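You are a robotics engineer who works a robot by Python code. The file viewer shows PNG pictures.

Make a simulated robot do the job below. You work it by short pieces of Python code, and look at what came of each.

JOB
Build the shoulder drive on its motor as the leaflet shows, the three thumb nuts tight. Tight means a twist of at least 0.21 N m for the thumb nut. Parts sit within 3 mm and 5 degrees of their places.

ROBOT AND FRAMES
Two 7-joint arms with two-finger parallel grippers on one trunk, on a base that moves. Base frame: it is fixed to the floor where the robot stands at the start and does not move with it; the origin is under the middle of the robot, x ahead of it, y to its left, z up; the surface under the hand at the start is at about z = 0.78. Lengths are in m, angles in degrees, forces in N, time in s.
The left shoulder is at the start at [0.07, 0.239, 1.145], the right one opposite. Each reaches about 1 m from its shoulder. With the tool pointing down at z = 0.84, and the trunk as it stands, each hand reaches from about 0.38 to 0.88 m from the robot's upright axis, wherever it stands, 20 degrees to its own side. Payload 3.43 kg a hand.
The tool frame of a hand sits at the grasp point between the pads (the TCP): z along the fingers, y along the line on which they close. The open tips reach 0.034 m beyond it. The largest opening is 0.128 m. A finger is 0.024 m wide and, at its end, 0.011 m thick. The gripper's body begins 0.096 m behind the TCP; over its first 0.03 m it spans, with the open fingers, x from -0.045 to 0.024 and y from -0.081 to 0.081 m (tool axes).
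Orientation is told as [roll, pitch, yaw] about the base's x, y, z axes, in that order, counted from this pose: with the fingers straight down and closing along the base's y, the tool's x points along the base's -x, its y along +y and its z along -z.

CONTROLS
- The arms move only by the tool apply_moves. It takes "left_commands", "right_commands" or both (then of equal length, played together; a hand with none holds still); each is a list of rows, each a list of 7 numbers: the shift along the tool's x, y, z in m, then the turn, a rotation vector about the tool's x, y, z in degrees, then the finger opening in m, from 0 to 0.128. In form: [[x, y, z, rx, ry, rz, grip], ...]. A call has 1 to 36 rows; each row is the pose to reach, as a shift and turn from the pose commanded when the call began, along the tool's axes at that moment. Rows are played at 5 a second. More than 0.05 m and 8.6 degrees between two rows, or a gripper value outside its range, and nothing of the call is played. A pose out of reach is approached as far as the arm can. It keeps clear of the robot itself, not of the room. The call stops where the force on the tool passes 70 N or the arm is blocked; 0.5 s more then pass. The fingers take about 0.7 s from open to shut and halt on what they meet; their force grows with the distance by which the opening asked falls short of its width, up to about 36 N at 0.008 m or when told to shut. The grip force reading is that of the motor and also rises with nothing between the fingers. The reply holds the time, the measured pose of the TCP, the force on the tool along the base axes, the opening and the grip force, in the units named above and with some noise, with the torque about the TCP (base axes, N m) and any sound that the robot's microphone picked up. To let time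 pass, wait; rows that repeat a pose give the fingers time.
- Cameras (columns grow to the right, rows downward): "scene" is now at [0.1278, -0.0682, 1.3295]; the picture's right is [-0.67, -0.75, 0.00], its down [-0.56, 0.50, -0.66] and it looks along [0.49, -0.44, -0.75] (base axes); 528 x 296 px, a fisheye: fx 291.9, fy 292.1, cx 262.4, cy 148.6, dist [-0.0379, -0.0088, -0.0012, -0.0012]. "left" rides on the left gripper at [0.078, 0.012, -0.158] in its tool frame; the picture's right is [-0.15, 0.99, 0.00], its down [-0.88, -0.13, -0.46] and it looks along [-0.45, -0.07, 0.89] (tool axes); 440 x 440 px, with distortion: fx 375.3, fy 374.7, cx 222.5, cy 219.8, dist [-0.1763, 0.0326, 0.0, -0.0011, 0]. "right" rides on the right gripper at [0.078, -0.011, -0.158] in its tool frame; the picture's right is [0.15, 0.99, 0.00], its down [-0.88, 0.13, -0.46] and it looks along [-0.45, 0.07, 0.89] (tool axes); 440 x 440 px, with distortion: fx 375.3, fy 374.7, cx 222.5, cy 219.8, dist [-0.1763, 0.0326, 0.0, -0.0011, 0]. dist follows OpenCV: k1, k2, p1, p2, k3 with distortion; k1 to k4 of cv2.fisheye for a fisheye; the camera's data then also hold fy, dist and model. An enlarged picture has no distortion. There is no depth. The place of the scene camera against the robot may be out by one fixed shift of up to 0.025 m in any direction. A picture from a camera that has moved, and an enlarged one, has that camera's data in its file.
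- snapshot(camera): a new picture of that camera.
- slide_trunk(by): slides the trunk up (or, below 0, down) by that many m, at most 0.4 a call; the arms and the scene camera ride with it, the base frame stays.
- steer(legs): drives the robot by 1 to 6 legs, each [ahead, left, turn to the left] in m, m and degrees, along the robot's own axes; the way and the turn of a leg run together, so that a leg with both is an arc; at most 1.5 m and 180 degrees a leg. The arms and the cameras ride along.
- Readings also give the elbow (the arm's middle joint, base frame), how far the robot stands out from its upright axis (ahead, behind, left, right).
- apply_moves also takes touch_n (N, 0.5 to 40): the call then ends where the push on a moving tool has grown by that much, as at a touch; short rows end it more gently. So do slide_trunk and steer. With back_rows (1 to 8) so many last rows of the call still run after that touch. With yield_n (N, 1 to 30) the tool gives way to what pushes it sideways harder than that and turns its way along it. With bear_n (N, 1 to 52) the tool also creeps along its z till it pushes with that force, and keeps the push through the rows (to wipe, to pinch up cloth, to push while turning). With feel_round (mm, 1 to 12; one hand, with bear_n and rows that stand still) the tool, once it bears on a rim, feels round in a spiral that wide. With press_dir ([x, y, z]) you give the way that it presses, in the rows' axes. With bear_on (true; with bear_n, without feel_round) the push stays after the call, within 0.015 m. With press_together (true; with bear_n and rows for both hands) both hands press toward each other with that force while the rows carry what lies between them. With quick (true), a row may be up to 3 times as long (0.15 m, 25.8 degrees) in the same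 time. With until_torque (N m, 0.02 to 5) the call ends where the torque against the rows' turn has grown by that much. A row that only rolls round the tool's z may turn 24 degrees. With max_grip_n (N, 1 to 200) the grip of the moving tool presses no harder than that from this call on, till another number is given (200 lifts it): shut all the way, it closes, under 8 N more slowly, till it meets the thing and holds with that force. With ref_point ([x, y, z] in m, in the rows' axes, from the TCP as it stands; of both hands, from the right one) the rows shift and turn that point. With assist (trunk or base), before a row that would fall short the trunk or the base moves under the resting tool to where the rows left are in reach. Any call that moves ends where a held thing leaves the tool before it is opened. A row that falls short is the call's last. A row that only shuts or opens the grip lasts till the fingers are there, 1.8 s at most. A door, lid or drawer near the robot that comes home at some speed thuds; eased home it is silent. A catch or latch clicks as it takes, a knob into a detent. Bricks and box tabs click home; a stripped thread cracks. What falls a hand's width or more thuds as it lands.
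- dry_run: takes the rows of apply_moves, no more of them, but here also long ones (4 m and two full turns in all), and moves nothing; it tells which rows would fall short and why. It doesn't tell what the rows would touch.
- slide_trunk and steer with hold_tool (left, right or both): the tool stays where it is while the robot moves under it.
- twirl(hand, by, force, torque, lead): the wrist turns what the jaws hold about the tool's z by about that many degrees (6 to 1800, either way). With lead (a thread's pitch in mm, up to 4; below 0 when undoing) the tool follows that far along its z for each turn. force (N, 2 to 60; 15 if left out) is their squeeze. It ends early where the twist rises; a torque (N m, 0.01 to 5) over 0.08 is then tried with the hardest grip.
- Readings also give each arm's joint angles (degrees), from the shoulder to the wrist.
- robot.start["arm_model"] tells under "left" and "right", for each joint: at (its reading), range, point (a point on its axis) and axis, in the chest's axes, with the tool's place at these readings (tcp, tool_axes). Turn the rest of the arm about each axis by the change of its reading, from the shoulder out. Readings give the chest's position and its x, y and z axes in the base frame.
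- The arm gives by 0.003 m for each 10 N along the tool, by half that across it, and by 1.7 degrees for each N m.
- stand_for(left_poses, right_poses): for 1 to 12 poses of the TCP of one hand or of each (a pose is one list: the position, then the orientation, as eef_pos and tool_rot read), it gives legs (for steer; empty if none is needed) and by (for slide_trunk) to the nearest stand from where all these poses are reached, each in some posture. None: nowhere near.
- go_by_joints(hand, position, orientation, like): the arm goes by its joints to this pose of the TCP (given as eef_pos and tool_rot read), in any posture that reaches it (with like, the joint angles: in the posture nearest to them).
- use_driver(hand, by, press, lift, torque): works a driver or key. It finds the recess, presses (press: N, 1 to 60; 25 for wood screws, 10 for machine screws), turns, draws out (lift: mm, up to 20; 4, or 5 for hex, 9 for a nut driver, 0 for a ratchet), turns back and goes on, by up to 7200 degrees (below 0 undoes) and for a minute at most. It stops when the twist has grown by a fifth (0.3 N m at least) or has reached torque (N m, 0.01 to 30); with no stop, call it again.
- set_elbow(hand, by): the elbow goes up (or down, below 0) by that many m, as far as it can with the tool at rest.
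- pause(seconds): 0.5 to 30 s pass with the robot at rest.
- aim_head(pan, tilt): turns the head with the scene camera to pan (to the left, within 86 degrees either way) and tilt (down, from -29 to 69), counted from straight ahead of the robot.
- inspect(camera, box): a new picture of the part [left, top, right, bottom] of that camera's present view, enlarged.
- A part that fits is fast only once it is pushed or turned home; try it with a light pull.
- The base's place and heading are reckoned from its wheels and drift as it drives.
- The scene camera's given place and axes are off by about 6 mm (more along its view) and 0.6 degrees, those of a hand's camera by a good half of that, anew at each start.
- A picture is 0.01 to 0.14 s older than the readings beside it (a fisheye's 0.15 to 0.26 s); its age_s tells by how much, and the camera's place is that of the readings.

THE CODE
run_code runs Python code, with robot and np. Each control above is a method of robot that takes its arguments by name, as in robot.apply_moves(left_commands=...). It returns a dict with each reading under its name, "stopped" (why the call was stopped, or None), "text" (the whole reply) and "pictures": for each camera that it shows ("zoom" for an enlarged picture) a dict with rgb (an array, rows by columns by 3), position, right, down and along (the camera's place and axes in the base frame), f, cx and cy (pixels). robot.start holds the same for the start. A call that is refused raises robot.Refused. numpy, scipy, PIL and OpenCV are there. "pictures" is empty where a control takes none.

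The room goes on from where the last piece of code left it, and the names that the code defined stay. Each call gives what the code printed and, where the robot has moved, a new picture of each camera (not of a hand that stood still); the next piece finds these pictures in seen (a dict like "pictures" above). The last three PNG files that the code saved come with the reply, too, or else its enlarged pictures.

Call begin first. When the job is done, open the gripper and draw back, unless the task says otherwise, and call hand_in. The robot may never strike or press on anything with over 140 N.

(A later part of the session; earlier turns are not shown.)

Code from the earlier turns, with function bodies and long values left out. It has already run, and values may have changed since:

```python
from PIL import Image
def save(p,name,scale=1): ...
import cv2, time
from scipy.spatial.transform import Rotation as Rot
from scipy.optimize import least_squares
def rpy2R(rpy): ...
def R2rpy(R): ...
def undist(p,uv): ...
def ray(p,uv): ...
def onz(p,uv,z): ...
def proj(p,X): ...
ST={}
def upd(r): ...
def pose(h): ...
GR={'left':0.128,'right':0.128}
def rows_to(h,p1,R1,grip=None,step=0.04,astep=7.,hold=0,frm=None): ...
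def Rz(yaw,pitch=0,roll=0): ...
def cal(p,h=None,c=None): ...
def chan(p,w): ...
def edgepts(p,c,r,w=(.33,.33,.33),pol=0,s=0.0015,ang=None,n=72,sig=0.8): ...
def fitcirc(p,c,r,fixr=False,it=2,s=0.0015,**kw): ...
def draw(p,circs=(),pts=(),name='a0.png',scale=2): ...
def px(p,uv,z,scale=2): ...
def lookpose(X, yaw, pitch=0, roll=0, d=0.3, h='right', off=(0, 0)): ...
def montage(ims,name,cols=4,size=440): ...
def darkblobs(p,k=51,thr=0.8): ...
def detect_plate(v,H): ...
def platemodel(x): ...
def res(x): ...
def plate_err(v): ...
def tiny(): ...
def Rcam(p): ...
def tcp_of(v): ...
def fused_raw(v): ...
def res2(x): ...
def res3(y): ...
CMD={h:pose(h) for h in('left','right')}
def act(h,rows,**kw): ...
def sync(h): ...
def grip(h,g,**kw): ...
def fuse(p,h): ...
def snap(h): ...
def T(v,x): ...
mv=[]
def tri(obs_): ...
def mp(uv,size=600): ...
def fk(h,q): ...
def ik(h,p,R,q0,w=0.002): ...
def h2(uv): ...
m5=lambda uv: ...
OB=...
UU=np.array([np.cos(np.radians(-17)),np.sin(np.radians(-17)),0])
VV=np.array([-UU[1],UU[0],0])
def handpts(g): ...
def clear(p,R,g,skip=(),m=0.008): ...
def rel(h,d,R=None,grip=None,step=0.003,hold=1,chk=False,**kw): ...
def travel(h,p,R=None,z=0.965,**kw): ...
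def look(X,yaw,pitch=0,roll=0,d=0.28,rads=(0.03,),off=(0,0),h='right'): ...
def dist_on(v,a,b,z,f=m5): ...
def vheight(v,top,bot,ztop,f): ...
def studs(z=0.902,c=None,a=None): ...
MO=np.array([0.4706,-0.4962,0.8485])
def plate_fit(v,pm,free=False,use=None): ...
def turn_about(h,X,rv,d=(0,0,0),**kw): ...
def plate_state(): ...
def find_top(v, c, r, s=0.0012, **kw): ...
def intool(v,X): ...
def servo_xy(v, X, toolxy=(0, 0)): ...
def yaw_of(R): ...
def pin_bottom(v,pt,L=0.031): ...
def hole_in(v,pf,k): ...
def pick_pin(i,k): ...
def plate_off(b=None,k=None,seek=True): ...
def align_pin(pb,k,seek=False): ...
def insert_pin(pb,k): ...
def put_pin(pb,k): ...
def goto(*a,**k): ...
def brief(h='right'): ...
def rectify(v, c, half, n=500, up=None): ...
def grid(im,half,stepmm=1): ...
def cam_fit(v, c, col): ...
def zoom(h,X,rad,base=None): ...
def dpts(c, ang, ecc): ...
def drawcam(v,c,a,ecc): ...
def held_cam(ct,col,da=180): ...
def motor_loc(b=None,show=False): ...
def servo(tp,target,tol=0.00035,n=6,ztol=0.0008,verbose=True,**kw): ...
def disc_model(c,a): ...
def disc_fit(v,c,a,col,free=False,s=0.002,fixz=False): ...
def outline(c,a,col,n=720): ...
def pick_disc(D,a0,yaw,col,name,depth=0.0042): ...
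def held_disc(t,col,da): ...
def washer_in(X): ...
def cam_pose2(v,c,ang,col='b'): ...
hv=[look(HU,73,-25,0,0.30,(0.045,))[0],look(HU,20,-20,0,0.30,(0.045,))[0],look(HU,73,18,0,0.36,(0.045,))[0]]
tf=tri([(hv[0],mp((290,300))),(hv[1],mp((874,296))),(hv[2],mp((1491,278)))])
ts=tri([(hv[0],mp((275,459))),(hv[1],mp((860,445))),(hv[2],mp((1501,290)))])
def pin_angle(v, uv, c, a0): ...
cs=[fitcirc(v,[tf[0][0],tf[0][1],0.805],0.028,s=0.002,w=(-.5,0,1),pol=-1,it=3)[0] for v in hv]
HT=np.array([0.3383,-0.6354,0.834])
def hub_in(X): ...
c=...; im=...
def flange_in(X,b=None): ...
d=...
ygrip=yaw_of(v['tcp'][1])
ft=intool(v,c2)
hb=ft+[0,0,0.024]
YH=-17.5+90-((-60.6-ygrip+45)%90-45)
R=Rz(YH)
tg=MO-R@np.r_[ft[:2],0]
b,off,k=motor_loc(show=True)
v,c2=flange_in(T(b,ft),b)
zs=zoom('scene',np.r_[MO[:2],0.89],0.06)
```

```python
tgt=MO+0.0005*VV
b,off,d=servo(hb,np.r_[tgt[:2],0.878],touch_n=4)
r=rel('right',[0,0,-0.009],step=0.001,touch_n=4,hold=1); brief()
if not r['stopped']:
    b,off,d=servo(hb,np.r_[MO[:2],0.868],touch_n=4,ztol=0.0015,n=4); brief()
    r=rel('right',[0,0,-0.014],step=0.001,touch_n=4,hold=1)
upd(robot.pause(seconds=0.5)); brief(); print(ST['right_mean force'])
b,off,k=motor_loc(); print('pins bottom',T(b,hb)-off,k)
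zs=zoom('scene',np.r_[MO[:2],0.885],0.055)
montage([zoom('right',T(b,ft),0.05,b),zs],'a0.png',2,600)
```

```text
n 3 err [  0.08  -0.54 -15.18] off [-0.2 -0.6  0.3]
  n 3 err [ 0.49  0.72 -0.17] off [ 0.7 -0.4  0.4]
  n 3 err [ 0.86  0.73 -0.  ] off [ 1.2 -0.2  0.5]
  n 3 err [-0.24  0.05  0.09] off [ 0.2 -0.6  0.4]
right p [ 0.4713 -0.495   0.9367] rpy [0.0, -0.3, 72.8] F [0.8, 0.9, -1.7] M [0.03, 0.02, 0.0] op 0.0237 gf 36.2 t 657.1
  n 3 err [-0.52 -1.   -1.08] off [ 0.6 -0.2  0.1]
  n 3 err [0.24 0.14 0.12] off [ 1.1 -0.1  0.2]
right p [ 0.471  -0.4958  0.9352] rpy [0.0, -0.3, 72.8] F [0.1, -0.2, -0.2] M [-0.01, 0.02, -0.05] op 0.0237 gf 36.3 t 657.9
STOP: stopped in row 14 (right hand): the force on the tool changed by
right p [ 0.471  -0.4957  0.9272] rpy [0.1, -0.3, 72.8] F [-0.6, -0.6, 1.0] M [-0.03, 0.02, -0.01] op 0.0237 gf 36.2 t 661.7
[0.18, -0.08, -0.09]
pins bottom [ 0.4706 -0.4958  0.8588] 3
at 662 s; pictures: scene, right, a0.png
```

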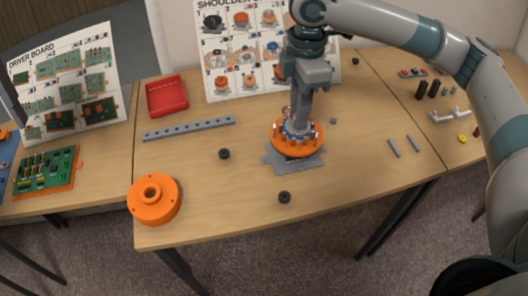

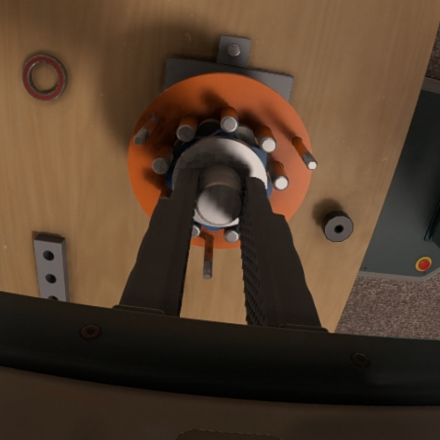

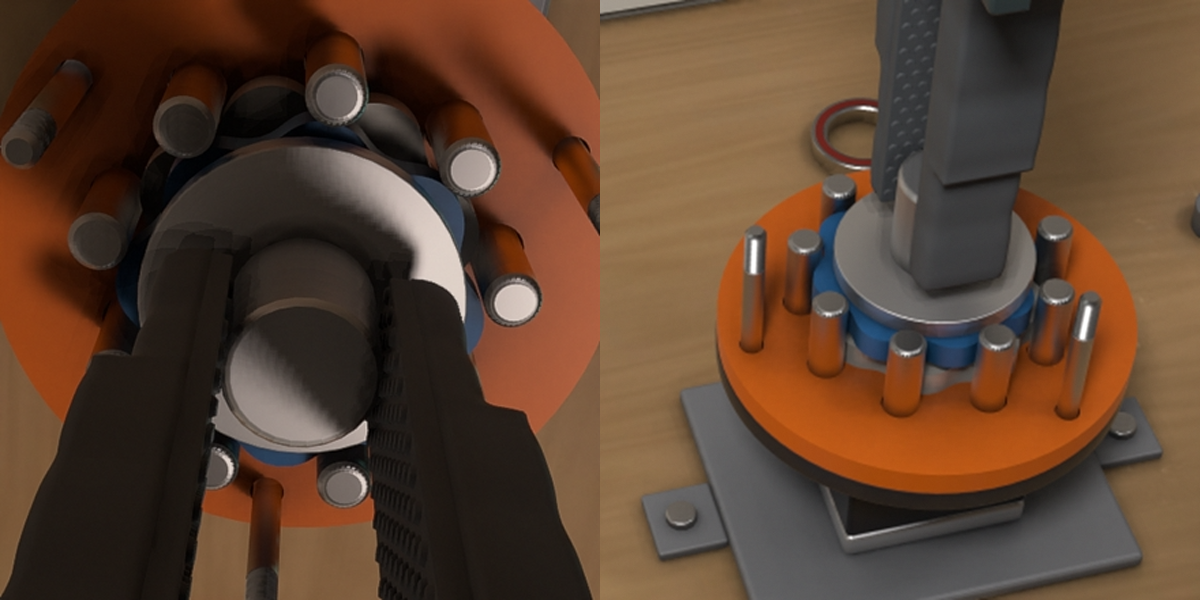

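```python
grip('right',0.034); rel('right',[0,0,0.045],step=0.008,hold=2); OB['hubshaft']=(MO[0],MO[1],0.013,0.914)
b,off,k=motor_loc(); v,c2=flange_in(np.r_[MO[:2],0.8828]+off,b); print('hub off axis',(c2-off-MO)[:2]*1000)
BE=np.array([0.6030,-0.5717,0.787])
travel('right',BE+[0,0,0.046],Rz(-17),grip=0.050,hold=2,z=0.975)
def bear_in(X,b=None):
    v=zoom('right',X,0.024,b); w=(1,-1.3,0)
    c1,r1,e1=fitcirc(v,X,0.0170,w=w,pol=-1,s=0.0025,it=3); c2,r2,e2=fitcirc(v,c1,0.0143,w=w,pol=1,s=0.001,it=3)
    print('bearing',(intool(v,c1)*1000).round(2),round(r1*1000,2),round(e1,2),(intool(v,c2)*1000).round(2),round(r2*1000,2),round(e2,2)); return v,(c1+c2)/2
v,c=bear_in(BE); d=servo_xy(v,c)
goto('right',np.r_[(CMD['right'][0]+d)[:2],0.819],Rz(-17),step=0.004,hold=1,chk=False)
r=rel('right',[0,0,-0.008],step=0.001,touch_n=3); v,c=bear_in(c); d=servo_xy(v,c); brief()
rel('right',[d[0]*.8,d[1]*.8,0.0022],hold=2); v,c=bear_in(c)
Image.fromarray(draw(v,[(c,0.0185),(c,0.0128)],[],None)).resize((550,550)).save('a0.png')
```

```text
flange [ 0.73 -1.4  87.18] 0.05
hub off axis [0.4961 0.0467]
bearing [-0.44 -0.35 46.62] 16.95 0.02 [-0.43 -0.34 46.62] 14.26 0.01
STOP: stopped in row 8 (right hand): the force on the tool changed by 
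bearing [ 1.22  0.32 27.45] 16.99 0.01 [ 1.22  0.32 27.45] 14.29 0.01
right p [ 0.6023 -0.5722  0.8144] rpy [-0.2, 0.0, -16.8] F [-0.5, 0.3, -0.5] M [0.02, 0.02, -0.01] op 0.0497 gf 0.2 t 672.7
bearing [-0.06 -0.39 29.55] 17.01 0.01 [-0.07 -0.39 29.55] 14.3 0.01
at 673 s; pictures: scene, right, a0.png
```

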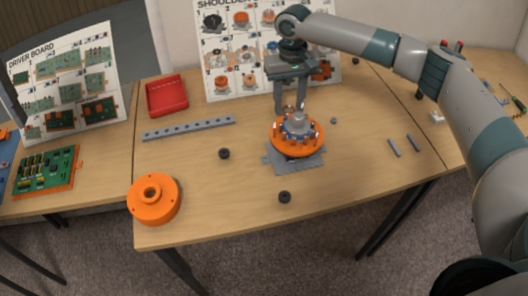

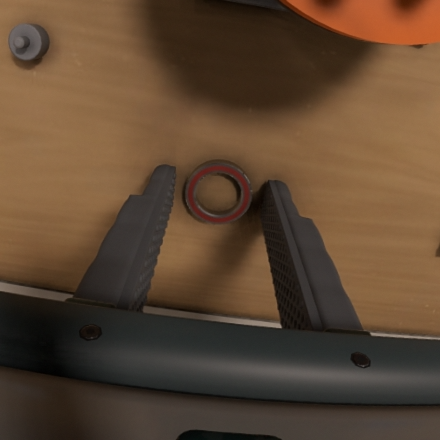

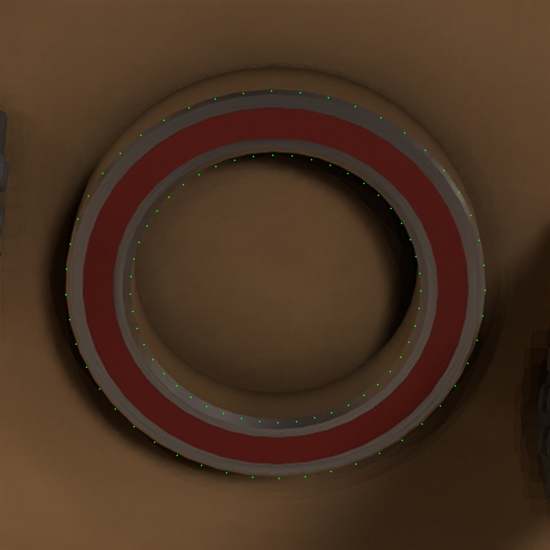

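```python
grip('right',0.02); brief(); v,c=bear_in(c); bt=intool(v,c)
rel('right',[0,0,0.02],step=0.004,hold=1); del OB['bearing']
b=snap('right'); v,c=bear_in(T(b,bt),b); bt=intool(v,c); bb=bt+[0,0,0.007]
HC=MO+[0.0003,0.0001,0]
R=Rz(73); tg=HC-R@np.r_[bt[:2],0]
travel('right',[tg[0],tg[1],0.98],R,z=0.98,step=0.03)
goto('right',[tg[0],tg[1],0.965],R,step=0.006,hold=2,chk=False)
b,off,d=servo(bb,np.r_[HC[:2],0.9145],touch_n=4)
i1=zoom('right',T(b,bt),0.025,b)
r=rel('right',[0,0,-0.036],step=0.0012,touch_n=4,hold=1); upd(robot.pause(seconds=0.5)); brief(); print(ST['right_mean force'])
b,off,k=motor_loc(); print('bearing bottom',T(b,bb)-off,k)
montage([i1,zoom('right',T(b,bt),0.04,b)],'a0.png',2,550)
```

```text
right p [ 0.6028 -0.5722  0.8163] rpy [-0.4, -0.2, -16.7] F [-0.9, 0.0, 0.1] M [0.0, 0.01, 0.02] op 0.0352 gf 35.9 t 674.1
bearing [-0.03  0.17 29.32] 17.02 0.03 [-0.04  0.18 29.32] 14.32 0.01
bearing [-0.03  0.17 29.32] 17.02 0.03 [-0.04  0.18 29.32] 14.32 0.02
  n 3 err [ -1.66  -0.17 -14.4 ] off [-1.1 -0.5 -0.1]
  n 3 err [ 0.33  0.14 -0.23] off [ 0.  -0.1  0.2]
  n 3 err [ 0.42  0.15 -0.21] off [ 0.2 -0.1  0.1]
  n 3 err [ 0.09 -0.55  0.65] off [ 0.1 -0.3  0.3]
  n 3 err [ 0.15 -0.57  0.7 ] off [ 0.2 -0.5  0.5]
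  n 3 err [0.05 1.08 0.43] off [0.1 0.  1.2]
STOP: stopped in row 32 (right hand): the force on the tool changed by
right p [ 0.4706 -0.4965  0.9179] rpy [0.1, -0.2, 72.7] F [-0.2, -0.5, 0.4] M [-0.01, -0.01, -0.02] op 0.0352 gf 35.7 t 693.6
[0.26, -0.17, 0.06]
bearing bottom [ 0.4703 -0.4968  0.8828] 3
at 694 s; pictures: scene, right, a0.png
```

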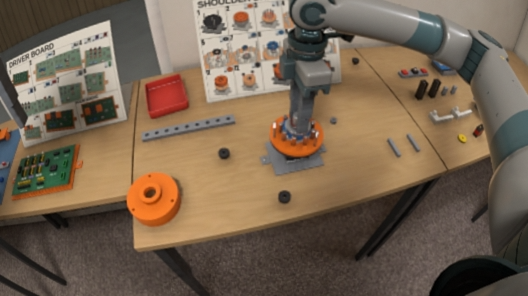

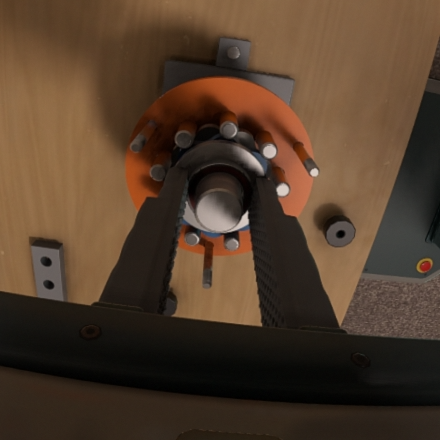

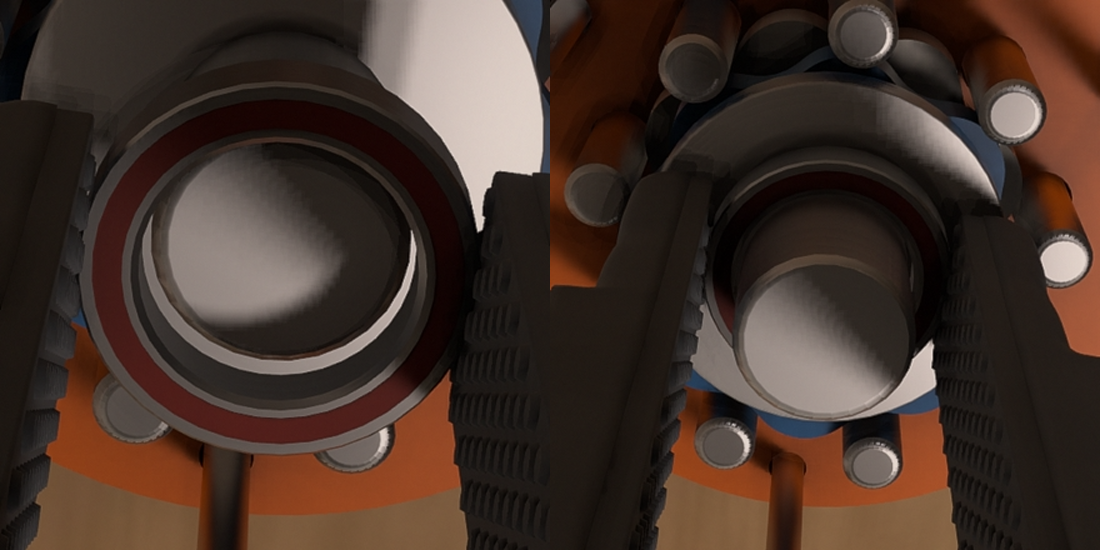

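```python
rel('right',[0,0,0.0005]); grip('right',0.0415); rel('right',[0,0,0.06],step=0.006,hold=1); goto('right',grip=0.128)
X=np.r_[MO[:2],0.875]
a=look(X,-17,-28,0,0.33,(0.06,))[0]; a2=look(X,73,-28,0,0.33,(0.06,))[0]
montage([a,a2],'a0.png',2,700)
```

```text
resync [28.5 -8.2 -0.8] 23.1
at 704 s; pictures: scene, right, a0.png
```

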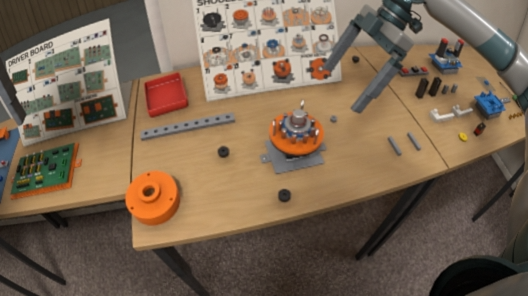

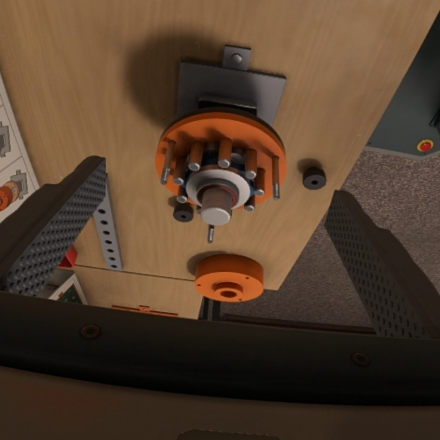

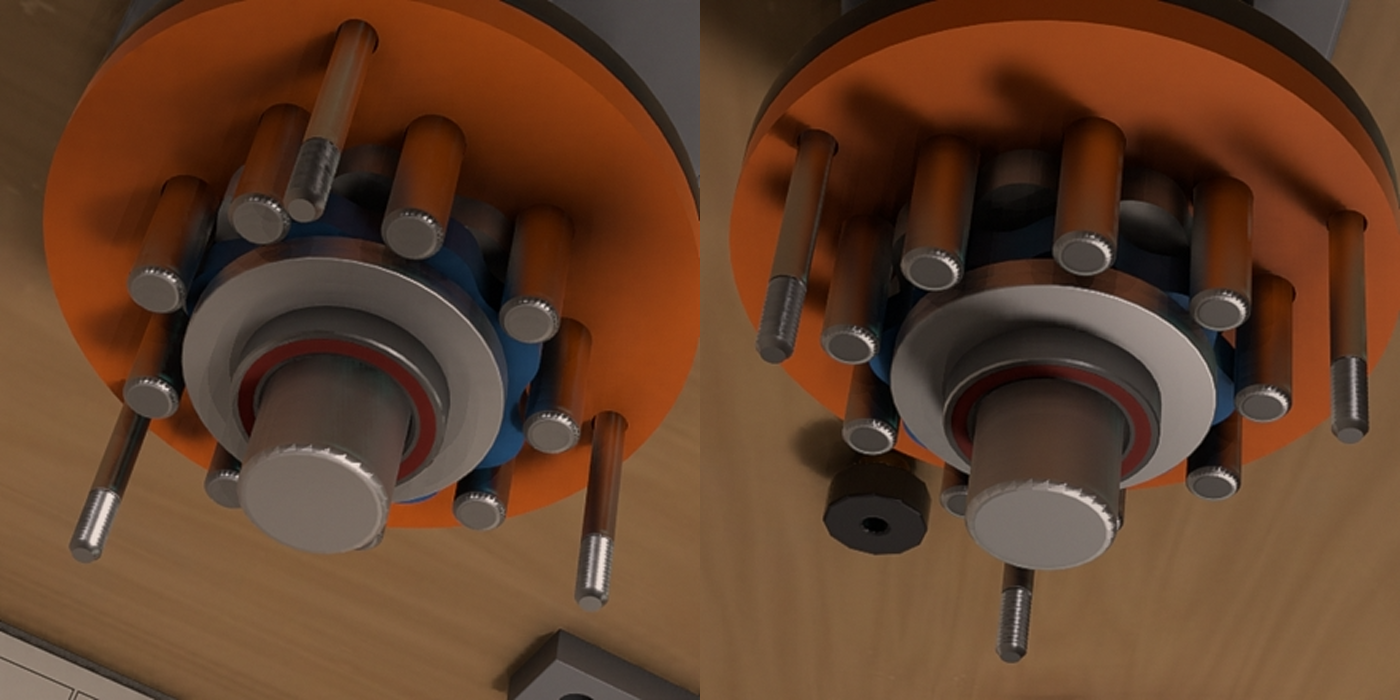

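```python
bolt=tri([(mv[0],mp((70,110))),(mv[1],mp((674,263)))]); print(bolt); BO=bolt[0]
goto('right',[MO[0],MO[1]-0.03,1.0],Rz(73)); goto('right',[MO[0],MO[1],0.96],Rz(73),step=0.01,hold=2)
L=[]
for zz in(0.96,0.948,0.952):
    goto('right',[MO[0],MO[1],zz],Rz(73),step=0.004,hold=2,chk=False)
    b,off,k=motor_loc(); v=zoom('right',BO,0.014,b); c,r,e=fitcirc(v,BO+off,0.0045,s=0.002,it=3); print((c-off),r,e,k); L.append(c-off)
    v2=zoom('right',np.r_[MO[:2],0.857]-0.05*VV,0.045,b); c2,r2,e2=fitcirc(v2,np.r_[MO[:2],0.857]+off,0.06,fixr=True,w=(1,0,0),pol=-1,s=0.0015,ang=np.arange(-147,-66,2.)); print('rim',(c2-off-MO)[:2]*1000,e2)
i1=draw(v,[(c,r)],[],None); BO=np.mean(L,0); BR=r
CV=np.array([0.516,-0.1545,0.816])
travel('right',[CV[0],CV[1],0.965],Rz(-17))
cvv=[look(CV,-17,0,0,0.27,(0.07,))[0],look(CV,-17,18,0,0.29,(0.07,))[0],look(CV,73,0,0,0.27,(0.07,))[0]]
montage([i1]+cvv,'a0.png',2,600)
```

```text
(array([ 0.4505, -0.5658,  0.7833]), array([0.21, 0.21]))
[ 0.4497 -0.5651  0.7833] 0.0046235815293398045 0.09021361505696196 3
rim [ 0.2263 -0.6734] 0.1611494659704768
[ 0.4499 -0.5652  0.7833] 0.0046234727592256615 0.09041356065754655 3
rim [ 0.3202 -0.7937] 0.16564971821476926
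[ 0.4497 -0.5651  0.7833] 0.0046269819206654125 0.10295367774775009 3
rim [ 0.2239 -0.7257] 0.16992595084533435
at 720 s; pictures: scene, right, a0.png
```

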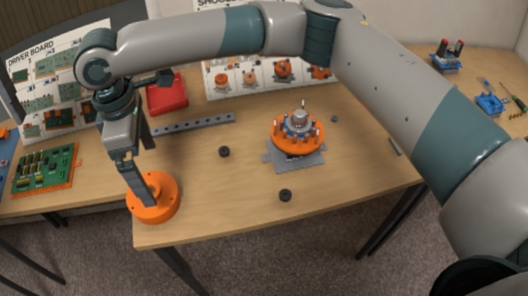

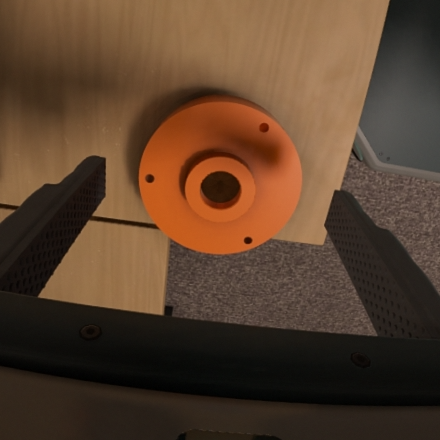

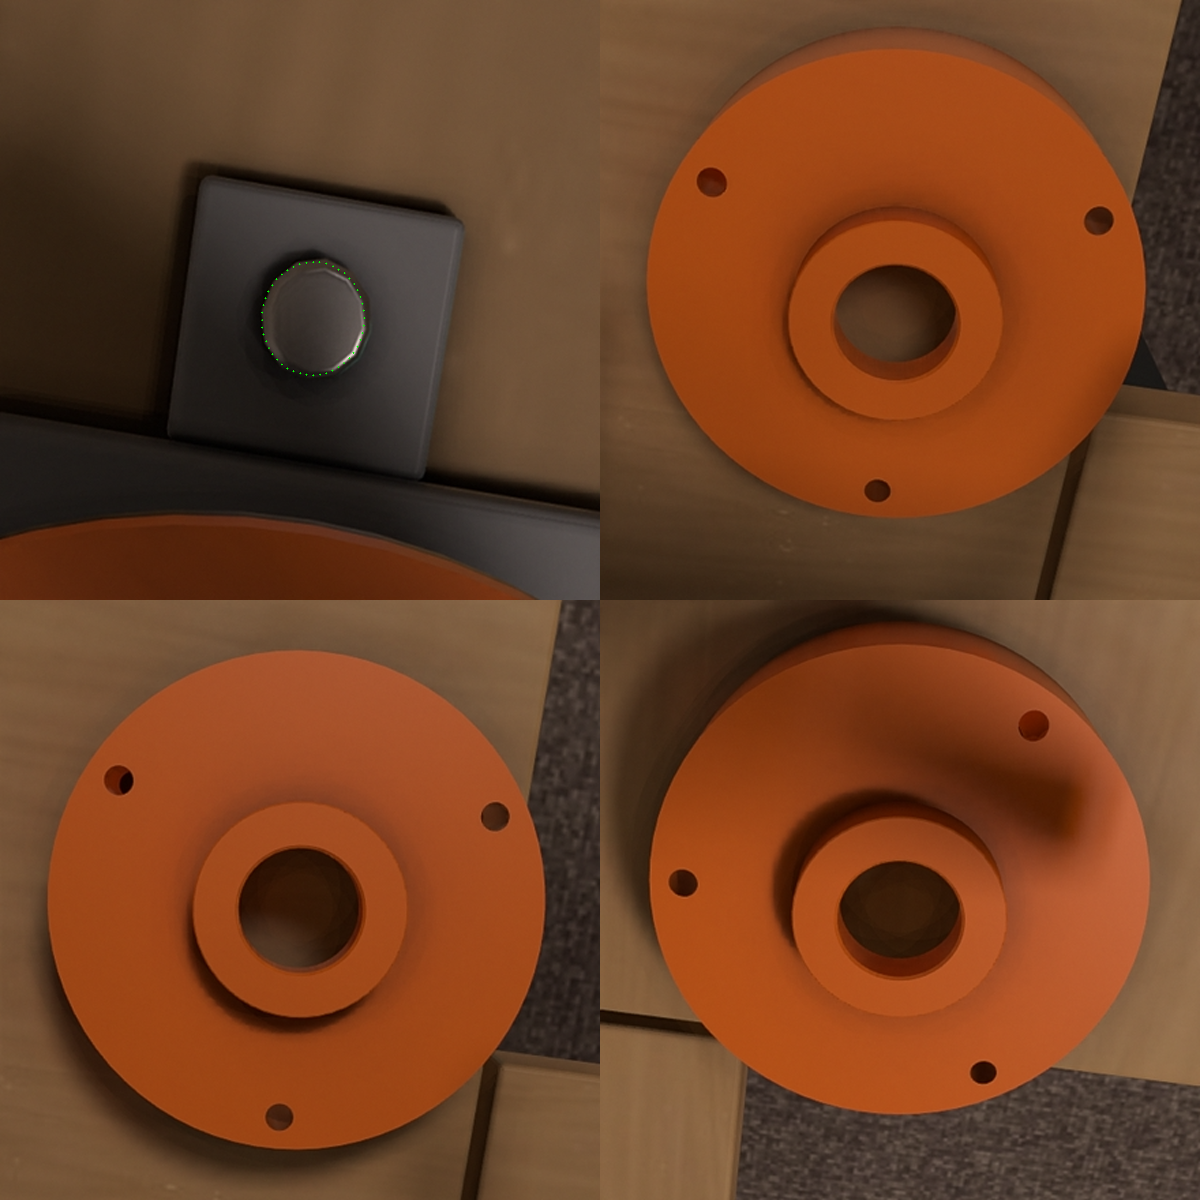

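```python
REFV,REFOFF=v,off.copy()
def cover_model(x):
    c=np.array(x[:3]); return np.array([c+0.052*np.array([np.cos(np.radians(x[3]+k)),np.sin(np.radians(x[3]+k)),0]) for k in(0,120,240)])
def cover_fit(v,x0,s=0.0022):
    H=cover_model(x0); ob=[];idx=[];rs=[]
    for i,X in enumerate(H):
        u=proj(v,X)
        if min(u)<10 or max(u)>430: continue
        c2,r,e=fitcirc(v,X,0.0034,w=(1,0,0),pol=1,s=s,it=3); rs.append((float(round(r*1000,2)),round(e,2)))
        if e<0.1 and abs(r-0.0034)<0.0003: ob.append(proj(v,c2)); idx.append(i)
    o=least_squares(lambda x:np.r_[(proj(v,cover_model(np.r_[x[:3]/1000,x[3]])[idx])-np.array(ob)).ravel(),(x[2]-x0[2]*1000)*0.01],np.r_[np.array(x0[:3])*1000,x0[3]])
    return np.r_[o.x[:3]/1000,o.x[3]],len(idx),np.sqrt(np.mean(o.fun**2)).round(2),rs
hs=[tri([(cvv[0],mp(a)),(cvv[1],mp(b_)),(cvv[2],mp(c_))]) for a,b_,c_ in[((877,490),(279,1117),(682,883)),((1098,220),(495,816),(983,1072)),((711,182),(118,780),(1033,726))]]
print(hs); c=np.mean([h[0] for h in hs],0); a=np.degrees(np.arctan2(*(hs[0][0]-c)[1::-1])); print(c,a)
fs=[cover_fit(v,np.r_[c,a]) for v in cvv]
for f in fs: print(f)
CF=np.mean([f[0] for f in fs],0)
print('boss',tri([(cvv[0],mp((897,321))),(cvv[1],mp((300,909))),(cvv[2],mp((900,919)))]),'h',vheight(cvv[0],(897,220),(897,207),0.825,mp),'wall',vheight(cvv[0],(890,49),(890,27),CF[2],mp))
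```

```text
[(array([ 0.5663, -0.1681,  0.8157]), array([0.49, 0.14, 0.37])), (array([ 0.5017, -0.1058,  0.8155]), array([0.45, 0.3 , 0.18])), (array([ 0.4801, -0.1928,  0.8158]), array([0.43, 0.11, 0.35]))]
[ 0.516  -0.1556  0.8157] -14.023815439861147
(array([  0.5163,  -0.156 ,   0.8144, -14.0676]), 3, np.float64(0.06), [(3.37, 0.03), (3.39, 0.03), (3.41, 0.02)])
(array([  0.5161,  -0.1554,   0.8145, -14.0662]), 3, np.float64(0.02), [(3.38, 0.03), (3.39, 0.03), (3.39, 0.03)])
(array([  0.5163,  -0.155 ,   0.8144, -13.9678]), 3, np.float64(0.01), [(3.36, 0.03), (3.34, 0.04), (3.41, 0.02)])
boss (array([ 0.5158, -0.1553,  0.8258]), array([0.19, 0.05, 0.24])) h 10.03742056296053 wall 31.83909222085679
at 720 s; pictures: none, as the robot has not moved
```

```python
CF[2]=0.8145; R=Rz(-14.0)
goto('right',[CF[0],CF[1],0.90],R,skip=['cover']); goto('right',[CF[0],CF[1],0.853],R,step=0.006,hold=2,chk=False)
for it in range(4):
    v=zoom('right',CF[:3],0.066); f=cover_fit(v,CF); t=intool(v,f[0][:3]); print(t*1000,f[1:3])
    if np.linalg.norm(t[:2])<0.0007: break
    rel('right',servo_xy(v,f[0][:3])*0.8,hold=2)
r=rel('right',[0,0,-0.029],step=0.003,hold=2,touch_n=3); brief()
assert not r['stopped']
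for it in range(3):
    v=zoom('right',CF[:3],0.066); f=cover_fit(v,CF); t=intool(v,f[0][:3]); print(t*1000,f[1:3])
    if abs(t[1])<0.0005 and abs(t[0])<0.001: break
    rel('right',servo_xy(v,f[0][:3])*0.7,hold=2)
grip('right',0.105); brief()
rel('right',[0,0,0.02],step=0.004,hold=3); print(ST['right_mean force']); del OB['cover']
b=snap('right'); v=zoom('right',T(b,t),0.066,b); y=yaw_of(b['tcp'][1]); f=cover_fit(v,np.r_[T(b,t),y]); kt=intool(v,f[0][:3]); kda=f[0][3]-y; print(kt*1000,kda,f[1:])
save(v,'a0.png',1.3)
```

```text
[-0.0212 -0.5712 38.9677] (3, np.float64(0.04))
right p [ 0.5163 -0.1557  0.8242] rpy [-0.2, 0.2, -14.0] F [0.0, 0.3, 0.3] M [-0.02, 0.01, -0.03] op 0.1278 gf 0.1 t 727.4
[ 0.3287 -0.1339  9.9876] (3, np.float64(0.04))
right p [ 0.516  -0.1557  0.8243] rpy [0.0, 0.0, -13.9] F [0.5, 0.4, -0.2] M [-0.07, 0.03, 0.02] op 0.1189 gf 36.3 t 728.3
[0.21, -0.23, -1.59]
[ 0.0982 -0.0529  9.663 ] -0.19222140325906345 (3, np.float64(0.11), [(3.37, 0.03), (3.41, 0.03), (3.43, 0.03)])
at 730 s; pictures: scene, right, a0.png
```

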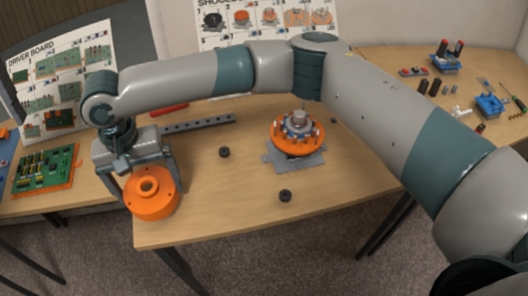

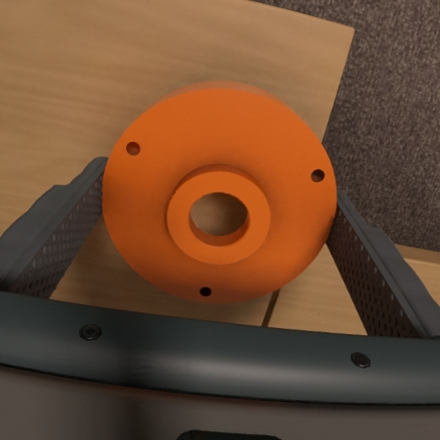

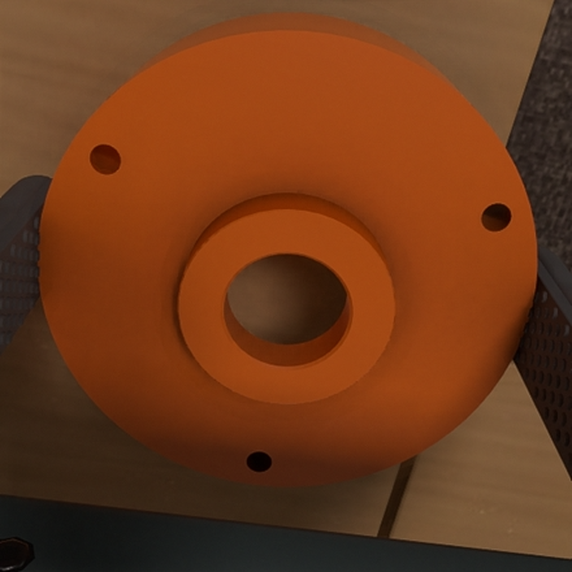

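```python
kb=kt+[0,0,0.0345]; R=Rz(72.97-kda*0.7); tg=MO-R@np.r_[kt[:2],0]
rel('right',[0,0,0.14],step=0.02); goto('right',[tg[0],tg[1],0.985],R,step=0.025,astep=6)
goto('right',[tg[0],tg[1],0.965],R,step=0.006,hold=2,chk=False)
def gradmag(im):
    g=np.log(im.astype(np.float32).mean(2)+6); g=cv2.GaussianBlur(g,(0,0),1.5)
    return np.sqrt(np.minimum(np.hypot(cv2.Sobel(g,cv2.CV_32F,1,0),cv2.Sobel(g,cv2.CV_32F,0,1)),0.3))
REFI=gradmag(rectify(REFV,BO+REFOFF,0.0125,251))
def bolt_loc(b=None,show=False):
    b=b or snap('right'); v=zoom('right',BO,0.018,b)
    im=rectify(v,BO,0.0165,331); m=cv2.matchTemplate(gradmag(im),REFI,cv2.TM_CCOEFF_NORMED); _,q,_,loc=cv2.minMaxLoc(m)
    off=-(loc[1]-40)*1e-4*UU-(loc[0]-40)*1e-4*VV
    c,r,e=fitcirc(v,BO+off,BR,s=0.0006,it=2)
    if show: print('match',round(q,2),off*1000,'circle',(c-BO)*1000); montage([draw(v,[(BO+off,BR)],[],None)],'a1.png',1,440)
    return b,off,1
motor_loc_studs=motor_loc; motor_loc=bolt_loc
b,off,k=bolt_loc(show=True)
b,off,d=servo(kb,np.r_[MO[:2],0.9052],touch_n=4,ztol=0.001); brief()
b,off,k=bolt_loc(show=True)
v=zoom('right',T(b,kt),0.066,b); y=yaw_of(b['tcp'][1]); f=cover_fit(v,np.r_[T(b,kt),y]); print(intool(v,f[0][:3])*1000,f[0][3])
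zs=zoom('scene',np.r_[MO[:2],0.895],0.075)
montage([v,zs],'a0.png',2,600)
```

```text
match 0.92 [ 0.6109 -0.3959  0.    ] circle [ 0.5623 -0.3507  0.    ]
  n 1 err [  1.07   0.04 -15.56] off [ 0.6 -0.4  0. ]
  n 1 err [-0.6  -0.48 -0.23] off [ 0.4 -0.7  0. ]
  n 1 err [-0.81  0.04  0.12] off [-0.5 -0.2 -0. ]
  n 1 err [ 0.75 -0.15  0.37] off [ 0.8 -0.5  0. ]
  n 1 err [ 0.26  0.55 -0.42] off [0.6 0.5 0. ]
  n 1 err [-0.22  0.07 -0.07] off [0.6 0.  0. ]
right p [ 0.4711 -0.4958  0.95  ] rpy [-0.3, 0.2, 72.8] F [-0.5, 0.7, -1.8] M [0.02, -0.03, 0.0] op 0.1189 gf 35.6 t 742.1
match 0.94 [0.6323 0.0158 0.    ] circle [0.5355 0.0219 0.    ]
[ 0.0686 -0.0948  9.8012] 72.72182855212728
at 742 s; pictures: scene, right, a1.png, a0.png
```

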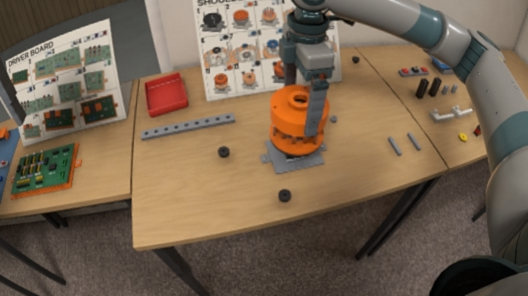

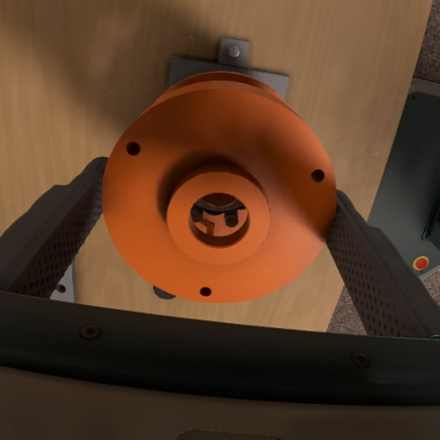

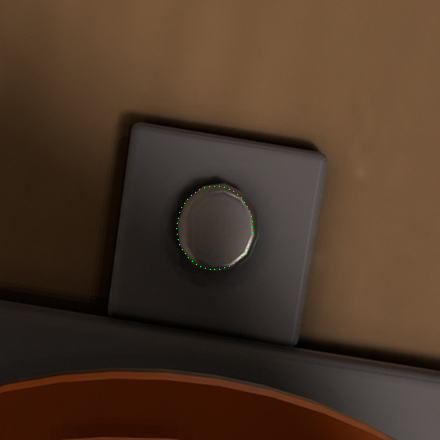

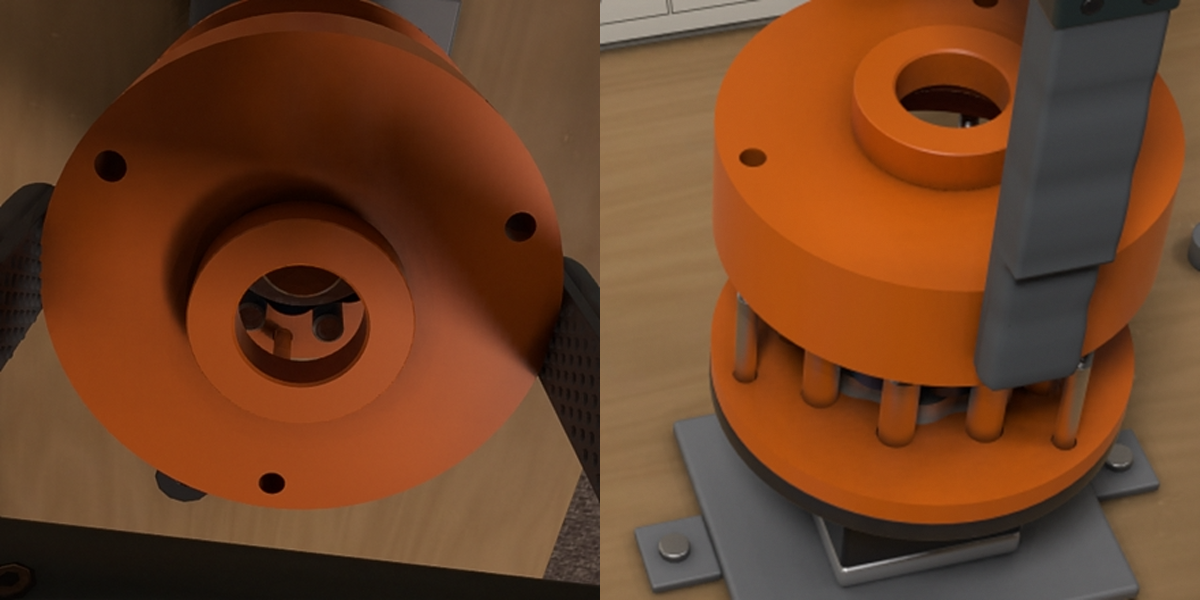

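```python
Rn=Rot.from_euler('z',0.25,degrees=True).as_matrix()@CMD['right'][1]
rel('right',[0,0,0],R=Rn,hold=1)
def cover_state():
    b,off,k=bolt_loc(); print('cover bottom - axis',((T(b,kb)-off-np.r_[MO[:2],0.8575])*1000).round(2),'rpy',R2rpy(b['tcp'][1]).round(2),'F',ST.get('right_mean force'),'M',ST['right_moment'])
for dz in(0.008,0.010,0.015,0.02):
    r=rel('right',[0,0,-dz],step=0.001,touch_n=5,hold=3)
    if r['stopped']: upd(robot.pause(seconds=0.6))
    cover_state()
    if r['stopped']: break
zs=zoom('scene',np.r_[MO[:2],0.885],0.075)
b=snap('right'); montage([zoom('right',T(b,kt),0.066,b),zs],'a0.png',2,550)
```

```text
cover bottom - axis [-0.54 -0.58 40.22] rpy [-0.15  0.13 73.29] F [0.28, -0.15, -1.49] M [0.01, 0.01, 0.03]
STOP: stopped in row 13 (right hand): the force on the tool changed by
cover bottom - axis [-0.21  0.11 32.21] rpy [-0.26 -0.02 73.29] F [0.74, -0.21, -0.71] M [0.03, -0.05, -0.02]
at 749 s; pictures: scene, right, a0.png
```

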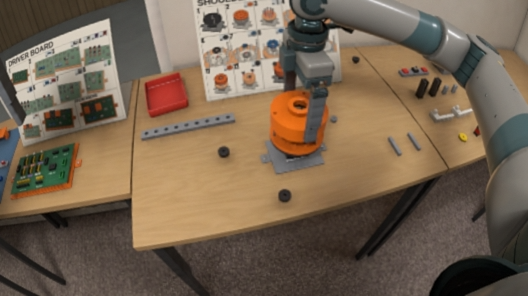

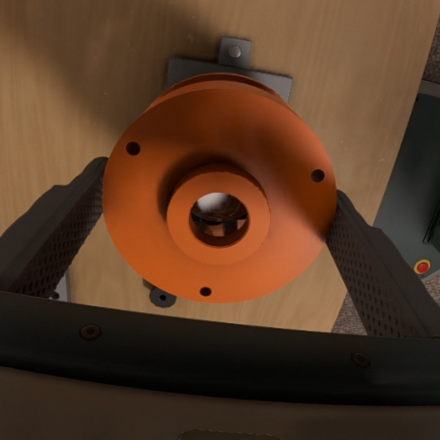

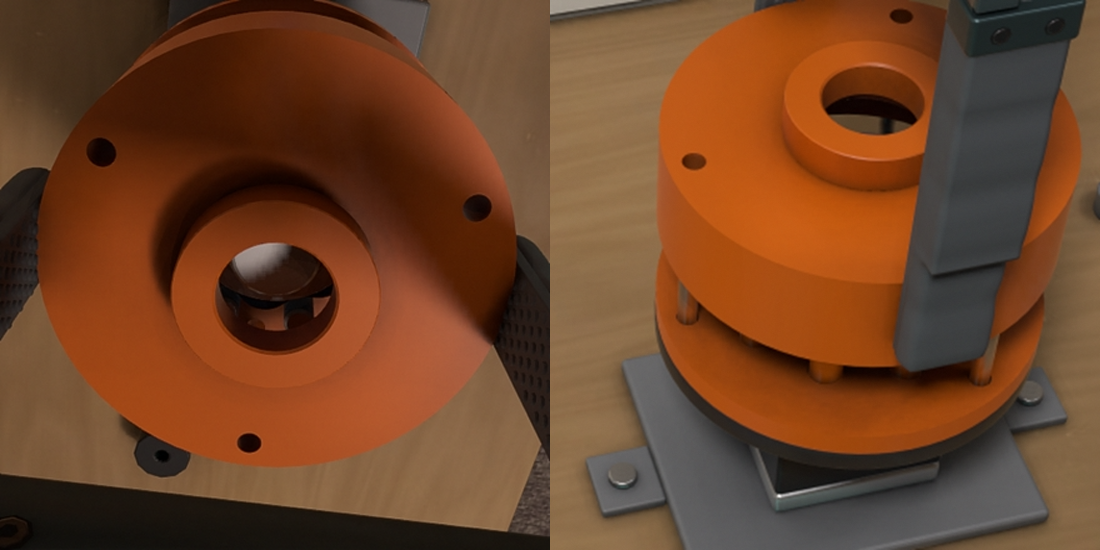

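```python
rel('right',[0.0003,0,0.001],R=Rz(73.05),hold=3); cover_state()
r=rel('right',[0,0,-0.005],step=0.0007,touch_n=5,hold=3)
if r['stopped']: upd(robot.pause(seconds=0.6))
cover_state(); tiny()
```

```text
cover bottom - axis [ 0.6   0.47 32.75] rpy [-0.06  0.15 72.95] F [-0.13, -0.46, -1.54] M [-0.03, 0.0, 0.0]
cover bottom - axis [-0.25  0.03 27.86] rpy [-0.03  0.12 72.98] F [-0.34, 0.46, -1.18] M [0.01, 0.0, 0.04]
at 752 s; pictures: scene, right, t.png
```

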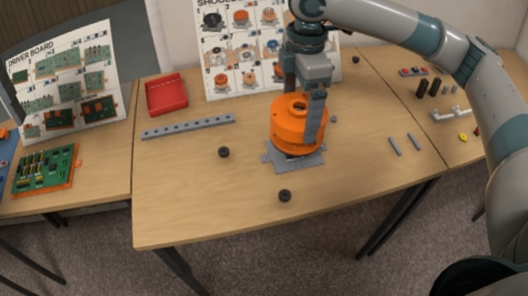

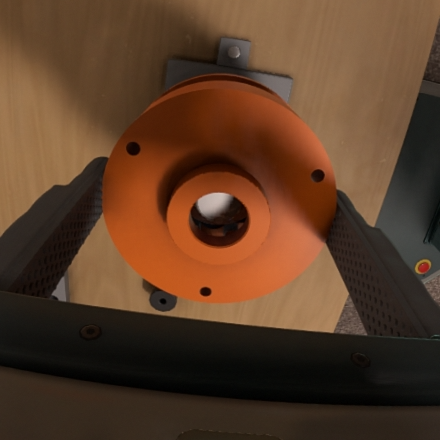

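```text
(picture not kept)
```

```python
for dz in(0.010,0.009,0.013):
    r=rel('right',[0,0,-dz],step=0.001,touch_n=5,hold=3)
    if r['stopped']: upd(robot.pause(seconds=0.6))
    cover_state()
    if r['stopped']: break
zs=zoom('scene',np.r_[MO[:2],0.875],0.075)
b=snap('right'); montage([zoom('right',T(b,kt),0.066,b),zs],'a0.png',2,550)
```

```text
cover bottom - axis [ 0.45 -0.2  18.18] rpy [ 0.05  0.08 72.96] F [-1.36, 0.04, -1.37] M [0.0, 0.07, -0.02]
cover bottom - axis [0.47 0.14 9.81] rpy [ 0.05  0.24 72.99] F [-0.4, -1.6, -1.19] M [-0.08, 0.01, 0.01]
STOP: stopped in row 9 (right hand): the force on the tool changed by 
cover bottom - axis [-0.06 -0.03  4.43] rpy [-0.02  0.24 72.95] F [0.25, 0.45, -0.62] M [-0.01, -0.02, -0.03]
at 761 s; pictures: scene, right, a0.png
```

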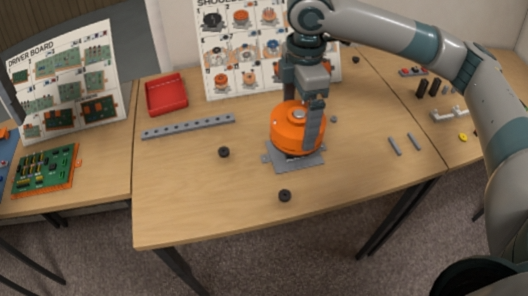

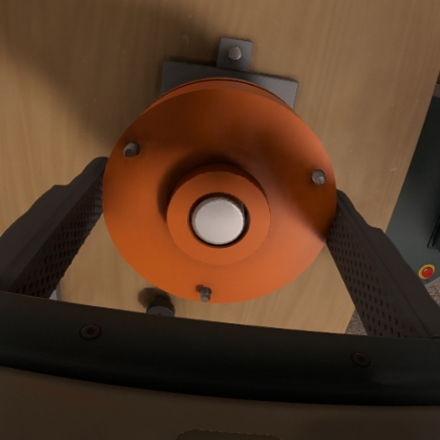

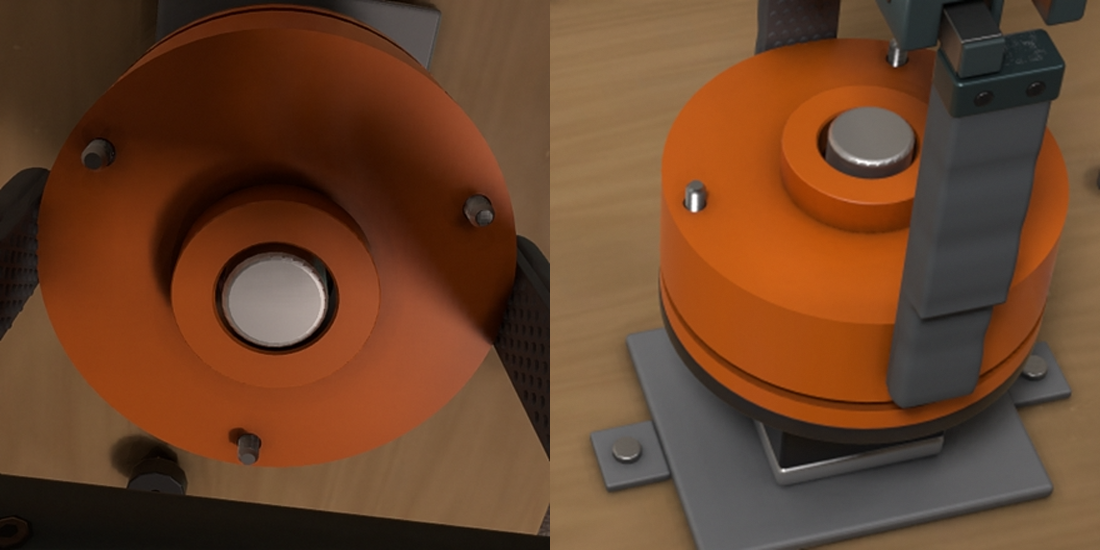

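```python
b,off,k=bolt_loc(); v=zoom('right',T(b,kt),0.066,b); y=yaw_of(b['tcp'][1]); f=cover_fit(v,np.r_[T(b,kt),y]); print(intool(v,f[0][:3])*1000,f[0][3],f[1:])
X=T(b,kt-[0,0,0.010]); v=zoom('right',X,0.02,b)
c,r,e=fitcirc(v,X,0.0145,w=(1,0,-1),pol=1,s=0.0015,it=3); print('bore',(c-off-MO)*1000,r,e)
X2=np.r_[MO[:2],0.9128]+off
c2,r2,e2=fitcirc(v,X2,0.011,pol=-1,s=0.0012,it=3); print('hub',(c2-off-MO)*1000,r2,e2)
draw(v,[(c,r),(c2,r2),(np.r_[c2[:2],0.9113],0.0125)],[],'a0.png')
```

```text
[ 0.0773 -0.3461  9.7083] 72.89598276088883 (2, np.float64(0.0), [(3.64, 0.09), (3.56, 0.11), (3.68, 0.09)])
bore [ 0.0478  0.6107 57.9291] 0.014723039979646486 0.07757368932253227
hub [-0.7348 -0.9867 64.3   ] 0.011314337797464418 0.13578209468591632
at 761 s; pictures: a0.png
```

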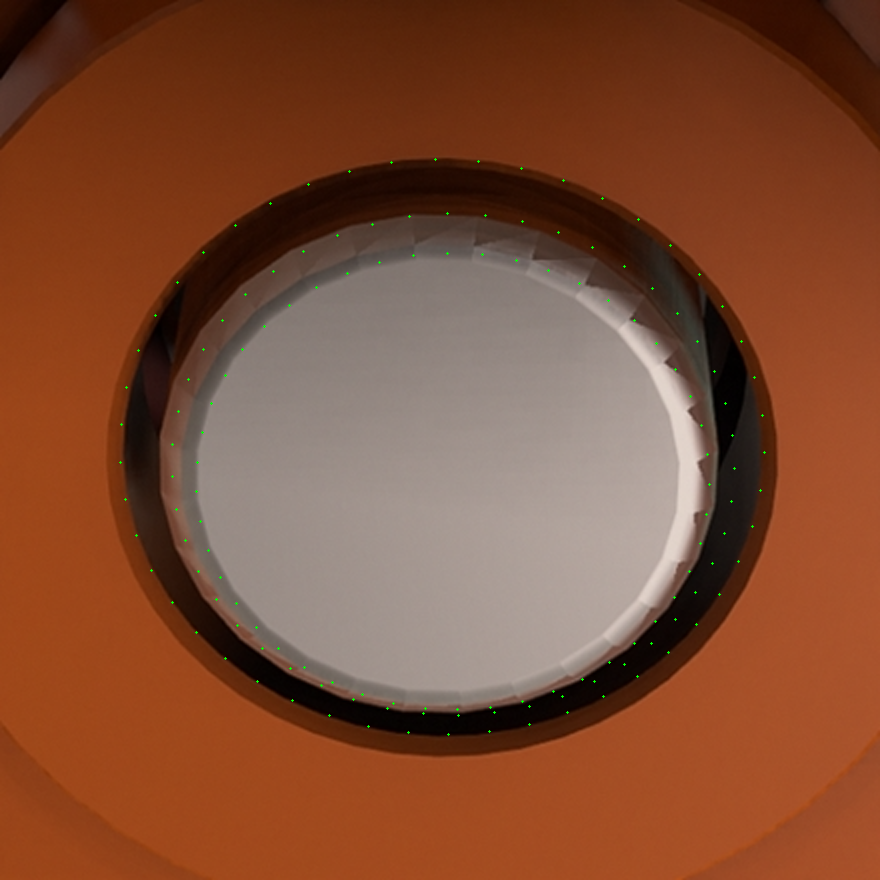

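```python
z0=pose('right')[0][2]; g=GR['right']
rows=[[0.0004,0,0,0,0,0,g]]+[[0.0009,0,0,0,0,0,g]]*3+[[float(0.0009*np.cos(a)),float(0.0009*np.sin(a)),0,0,0,0,g] for a in np.linspace(0,2*np.pi,13)]+[[0,0,0,0,0,0,g]]*3
r=act('right',rows,bear_n=7); print(r['stopped']); brief(); print('sank',(z0-pose('right')[0][2])*1000)
print([l for l in r['text'].split('\n') if not l.startswith(('left','right_','chest','robot','stands','trunk','head'))])
upd(robot.pause(seconds=0.6)); cover_state()
zs=zoom('scene',np.r_[MO[:2],0.875],0.075)
b=snap('right'); montage([zoom('right',T(b,kt),0.066,b),zs],'a0.png',2,550)
```

```text
None
right p [ 0.4698 -0.4962  0.9056] rpy [-0.1, 0.4, 72.9] F [-1.2, -0.5, 5.5] M [-0.12, 0.04, 0.02] op 0.1189 gf 36.0 t 765.3
sank 0.40000000000006697
['clock: 765.3', "right joints allow a turn about the tool's z of: [190.0, -150.0]"]
cover bottom - axis [ 0.37 -0.52  4.1 ] rpy [-0.07  0.52 72.87] F [-0.66, -1.26, 6.07] M [-0.15, 0.05, 0.0]
at 766 s; pictures: scene, a0.png
```

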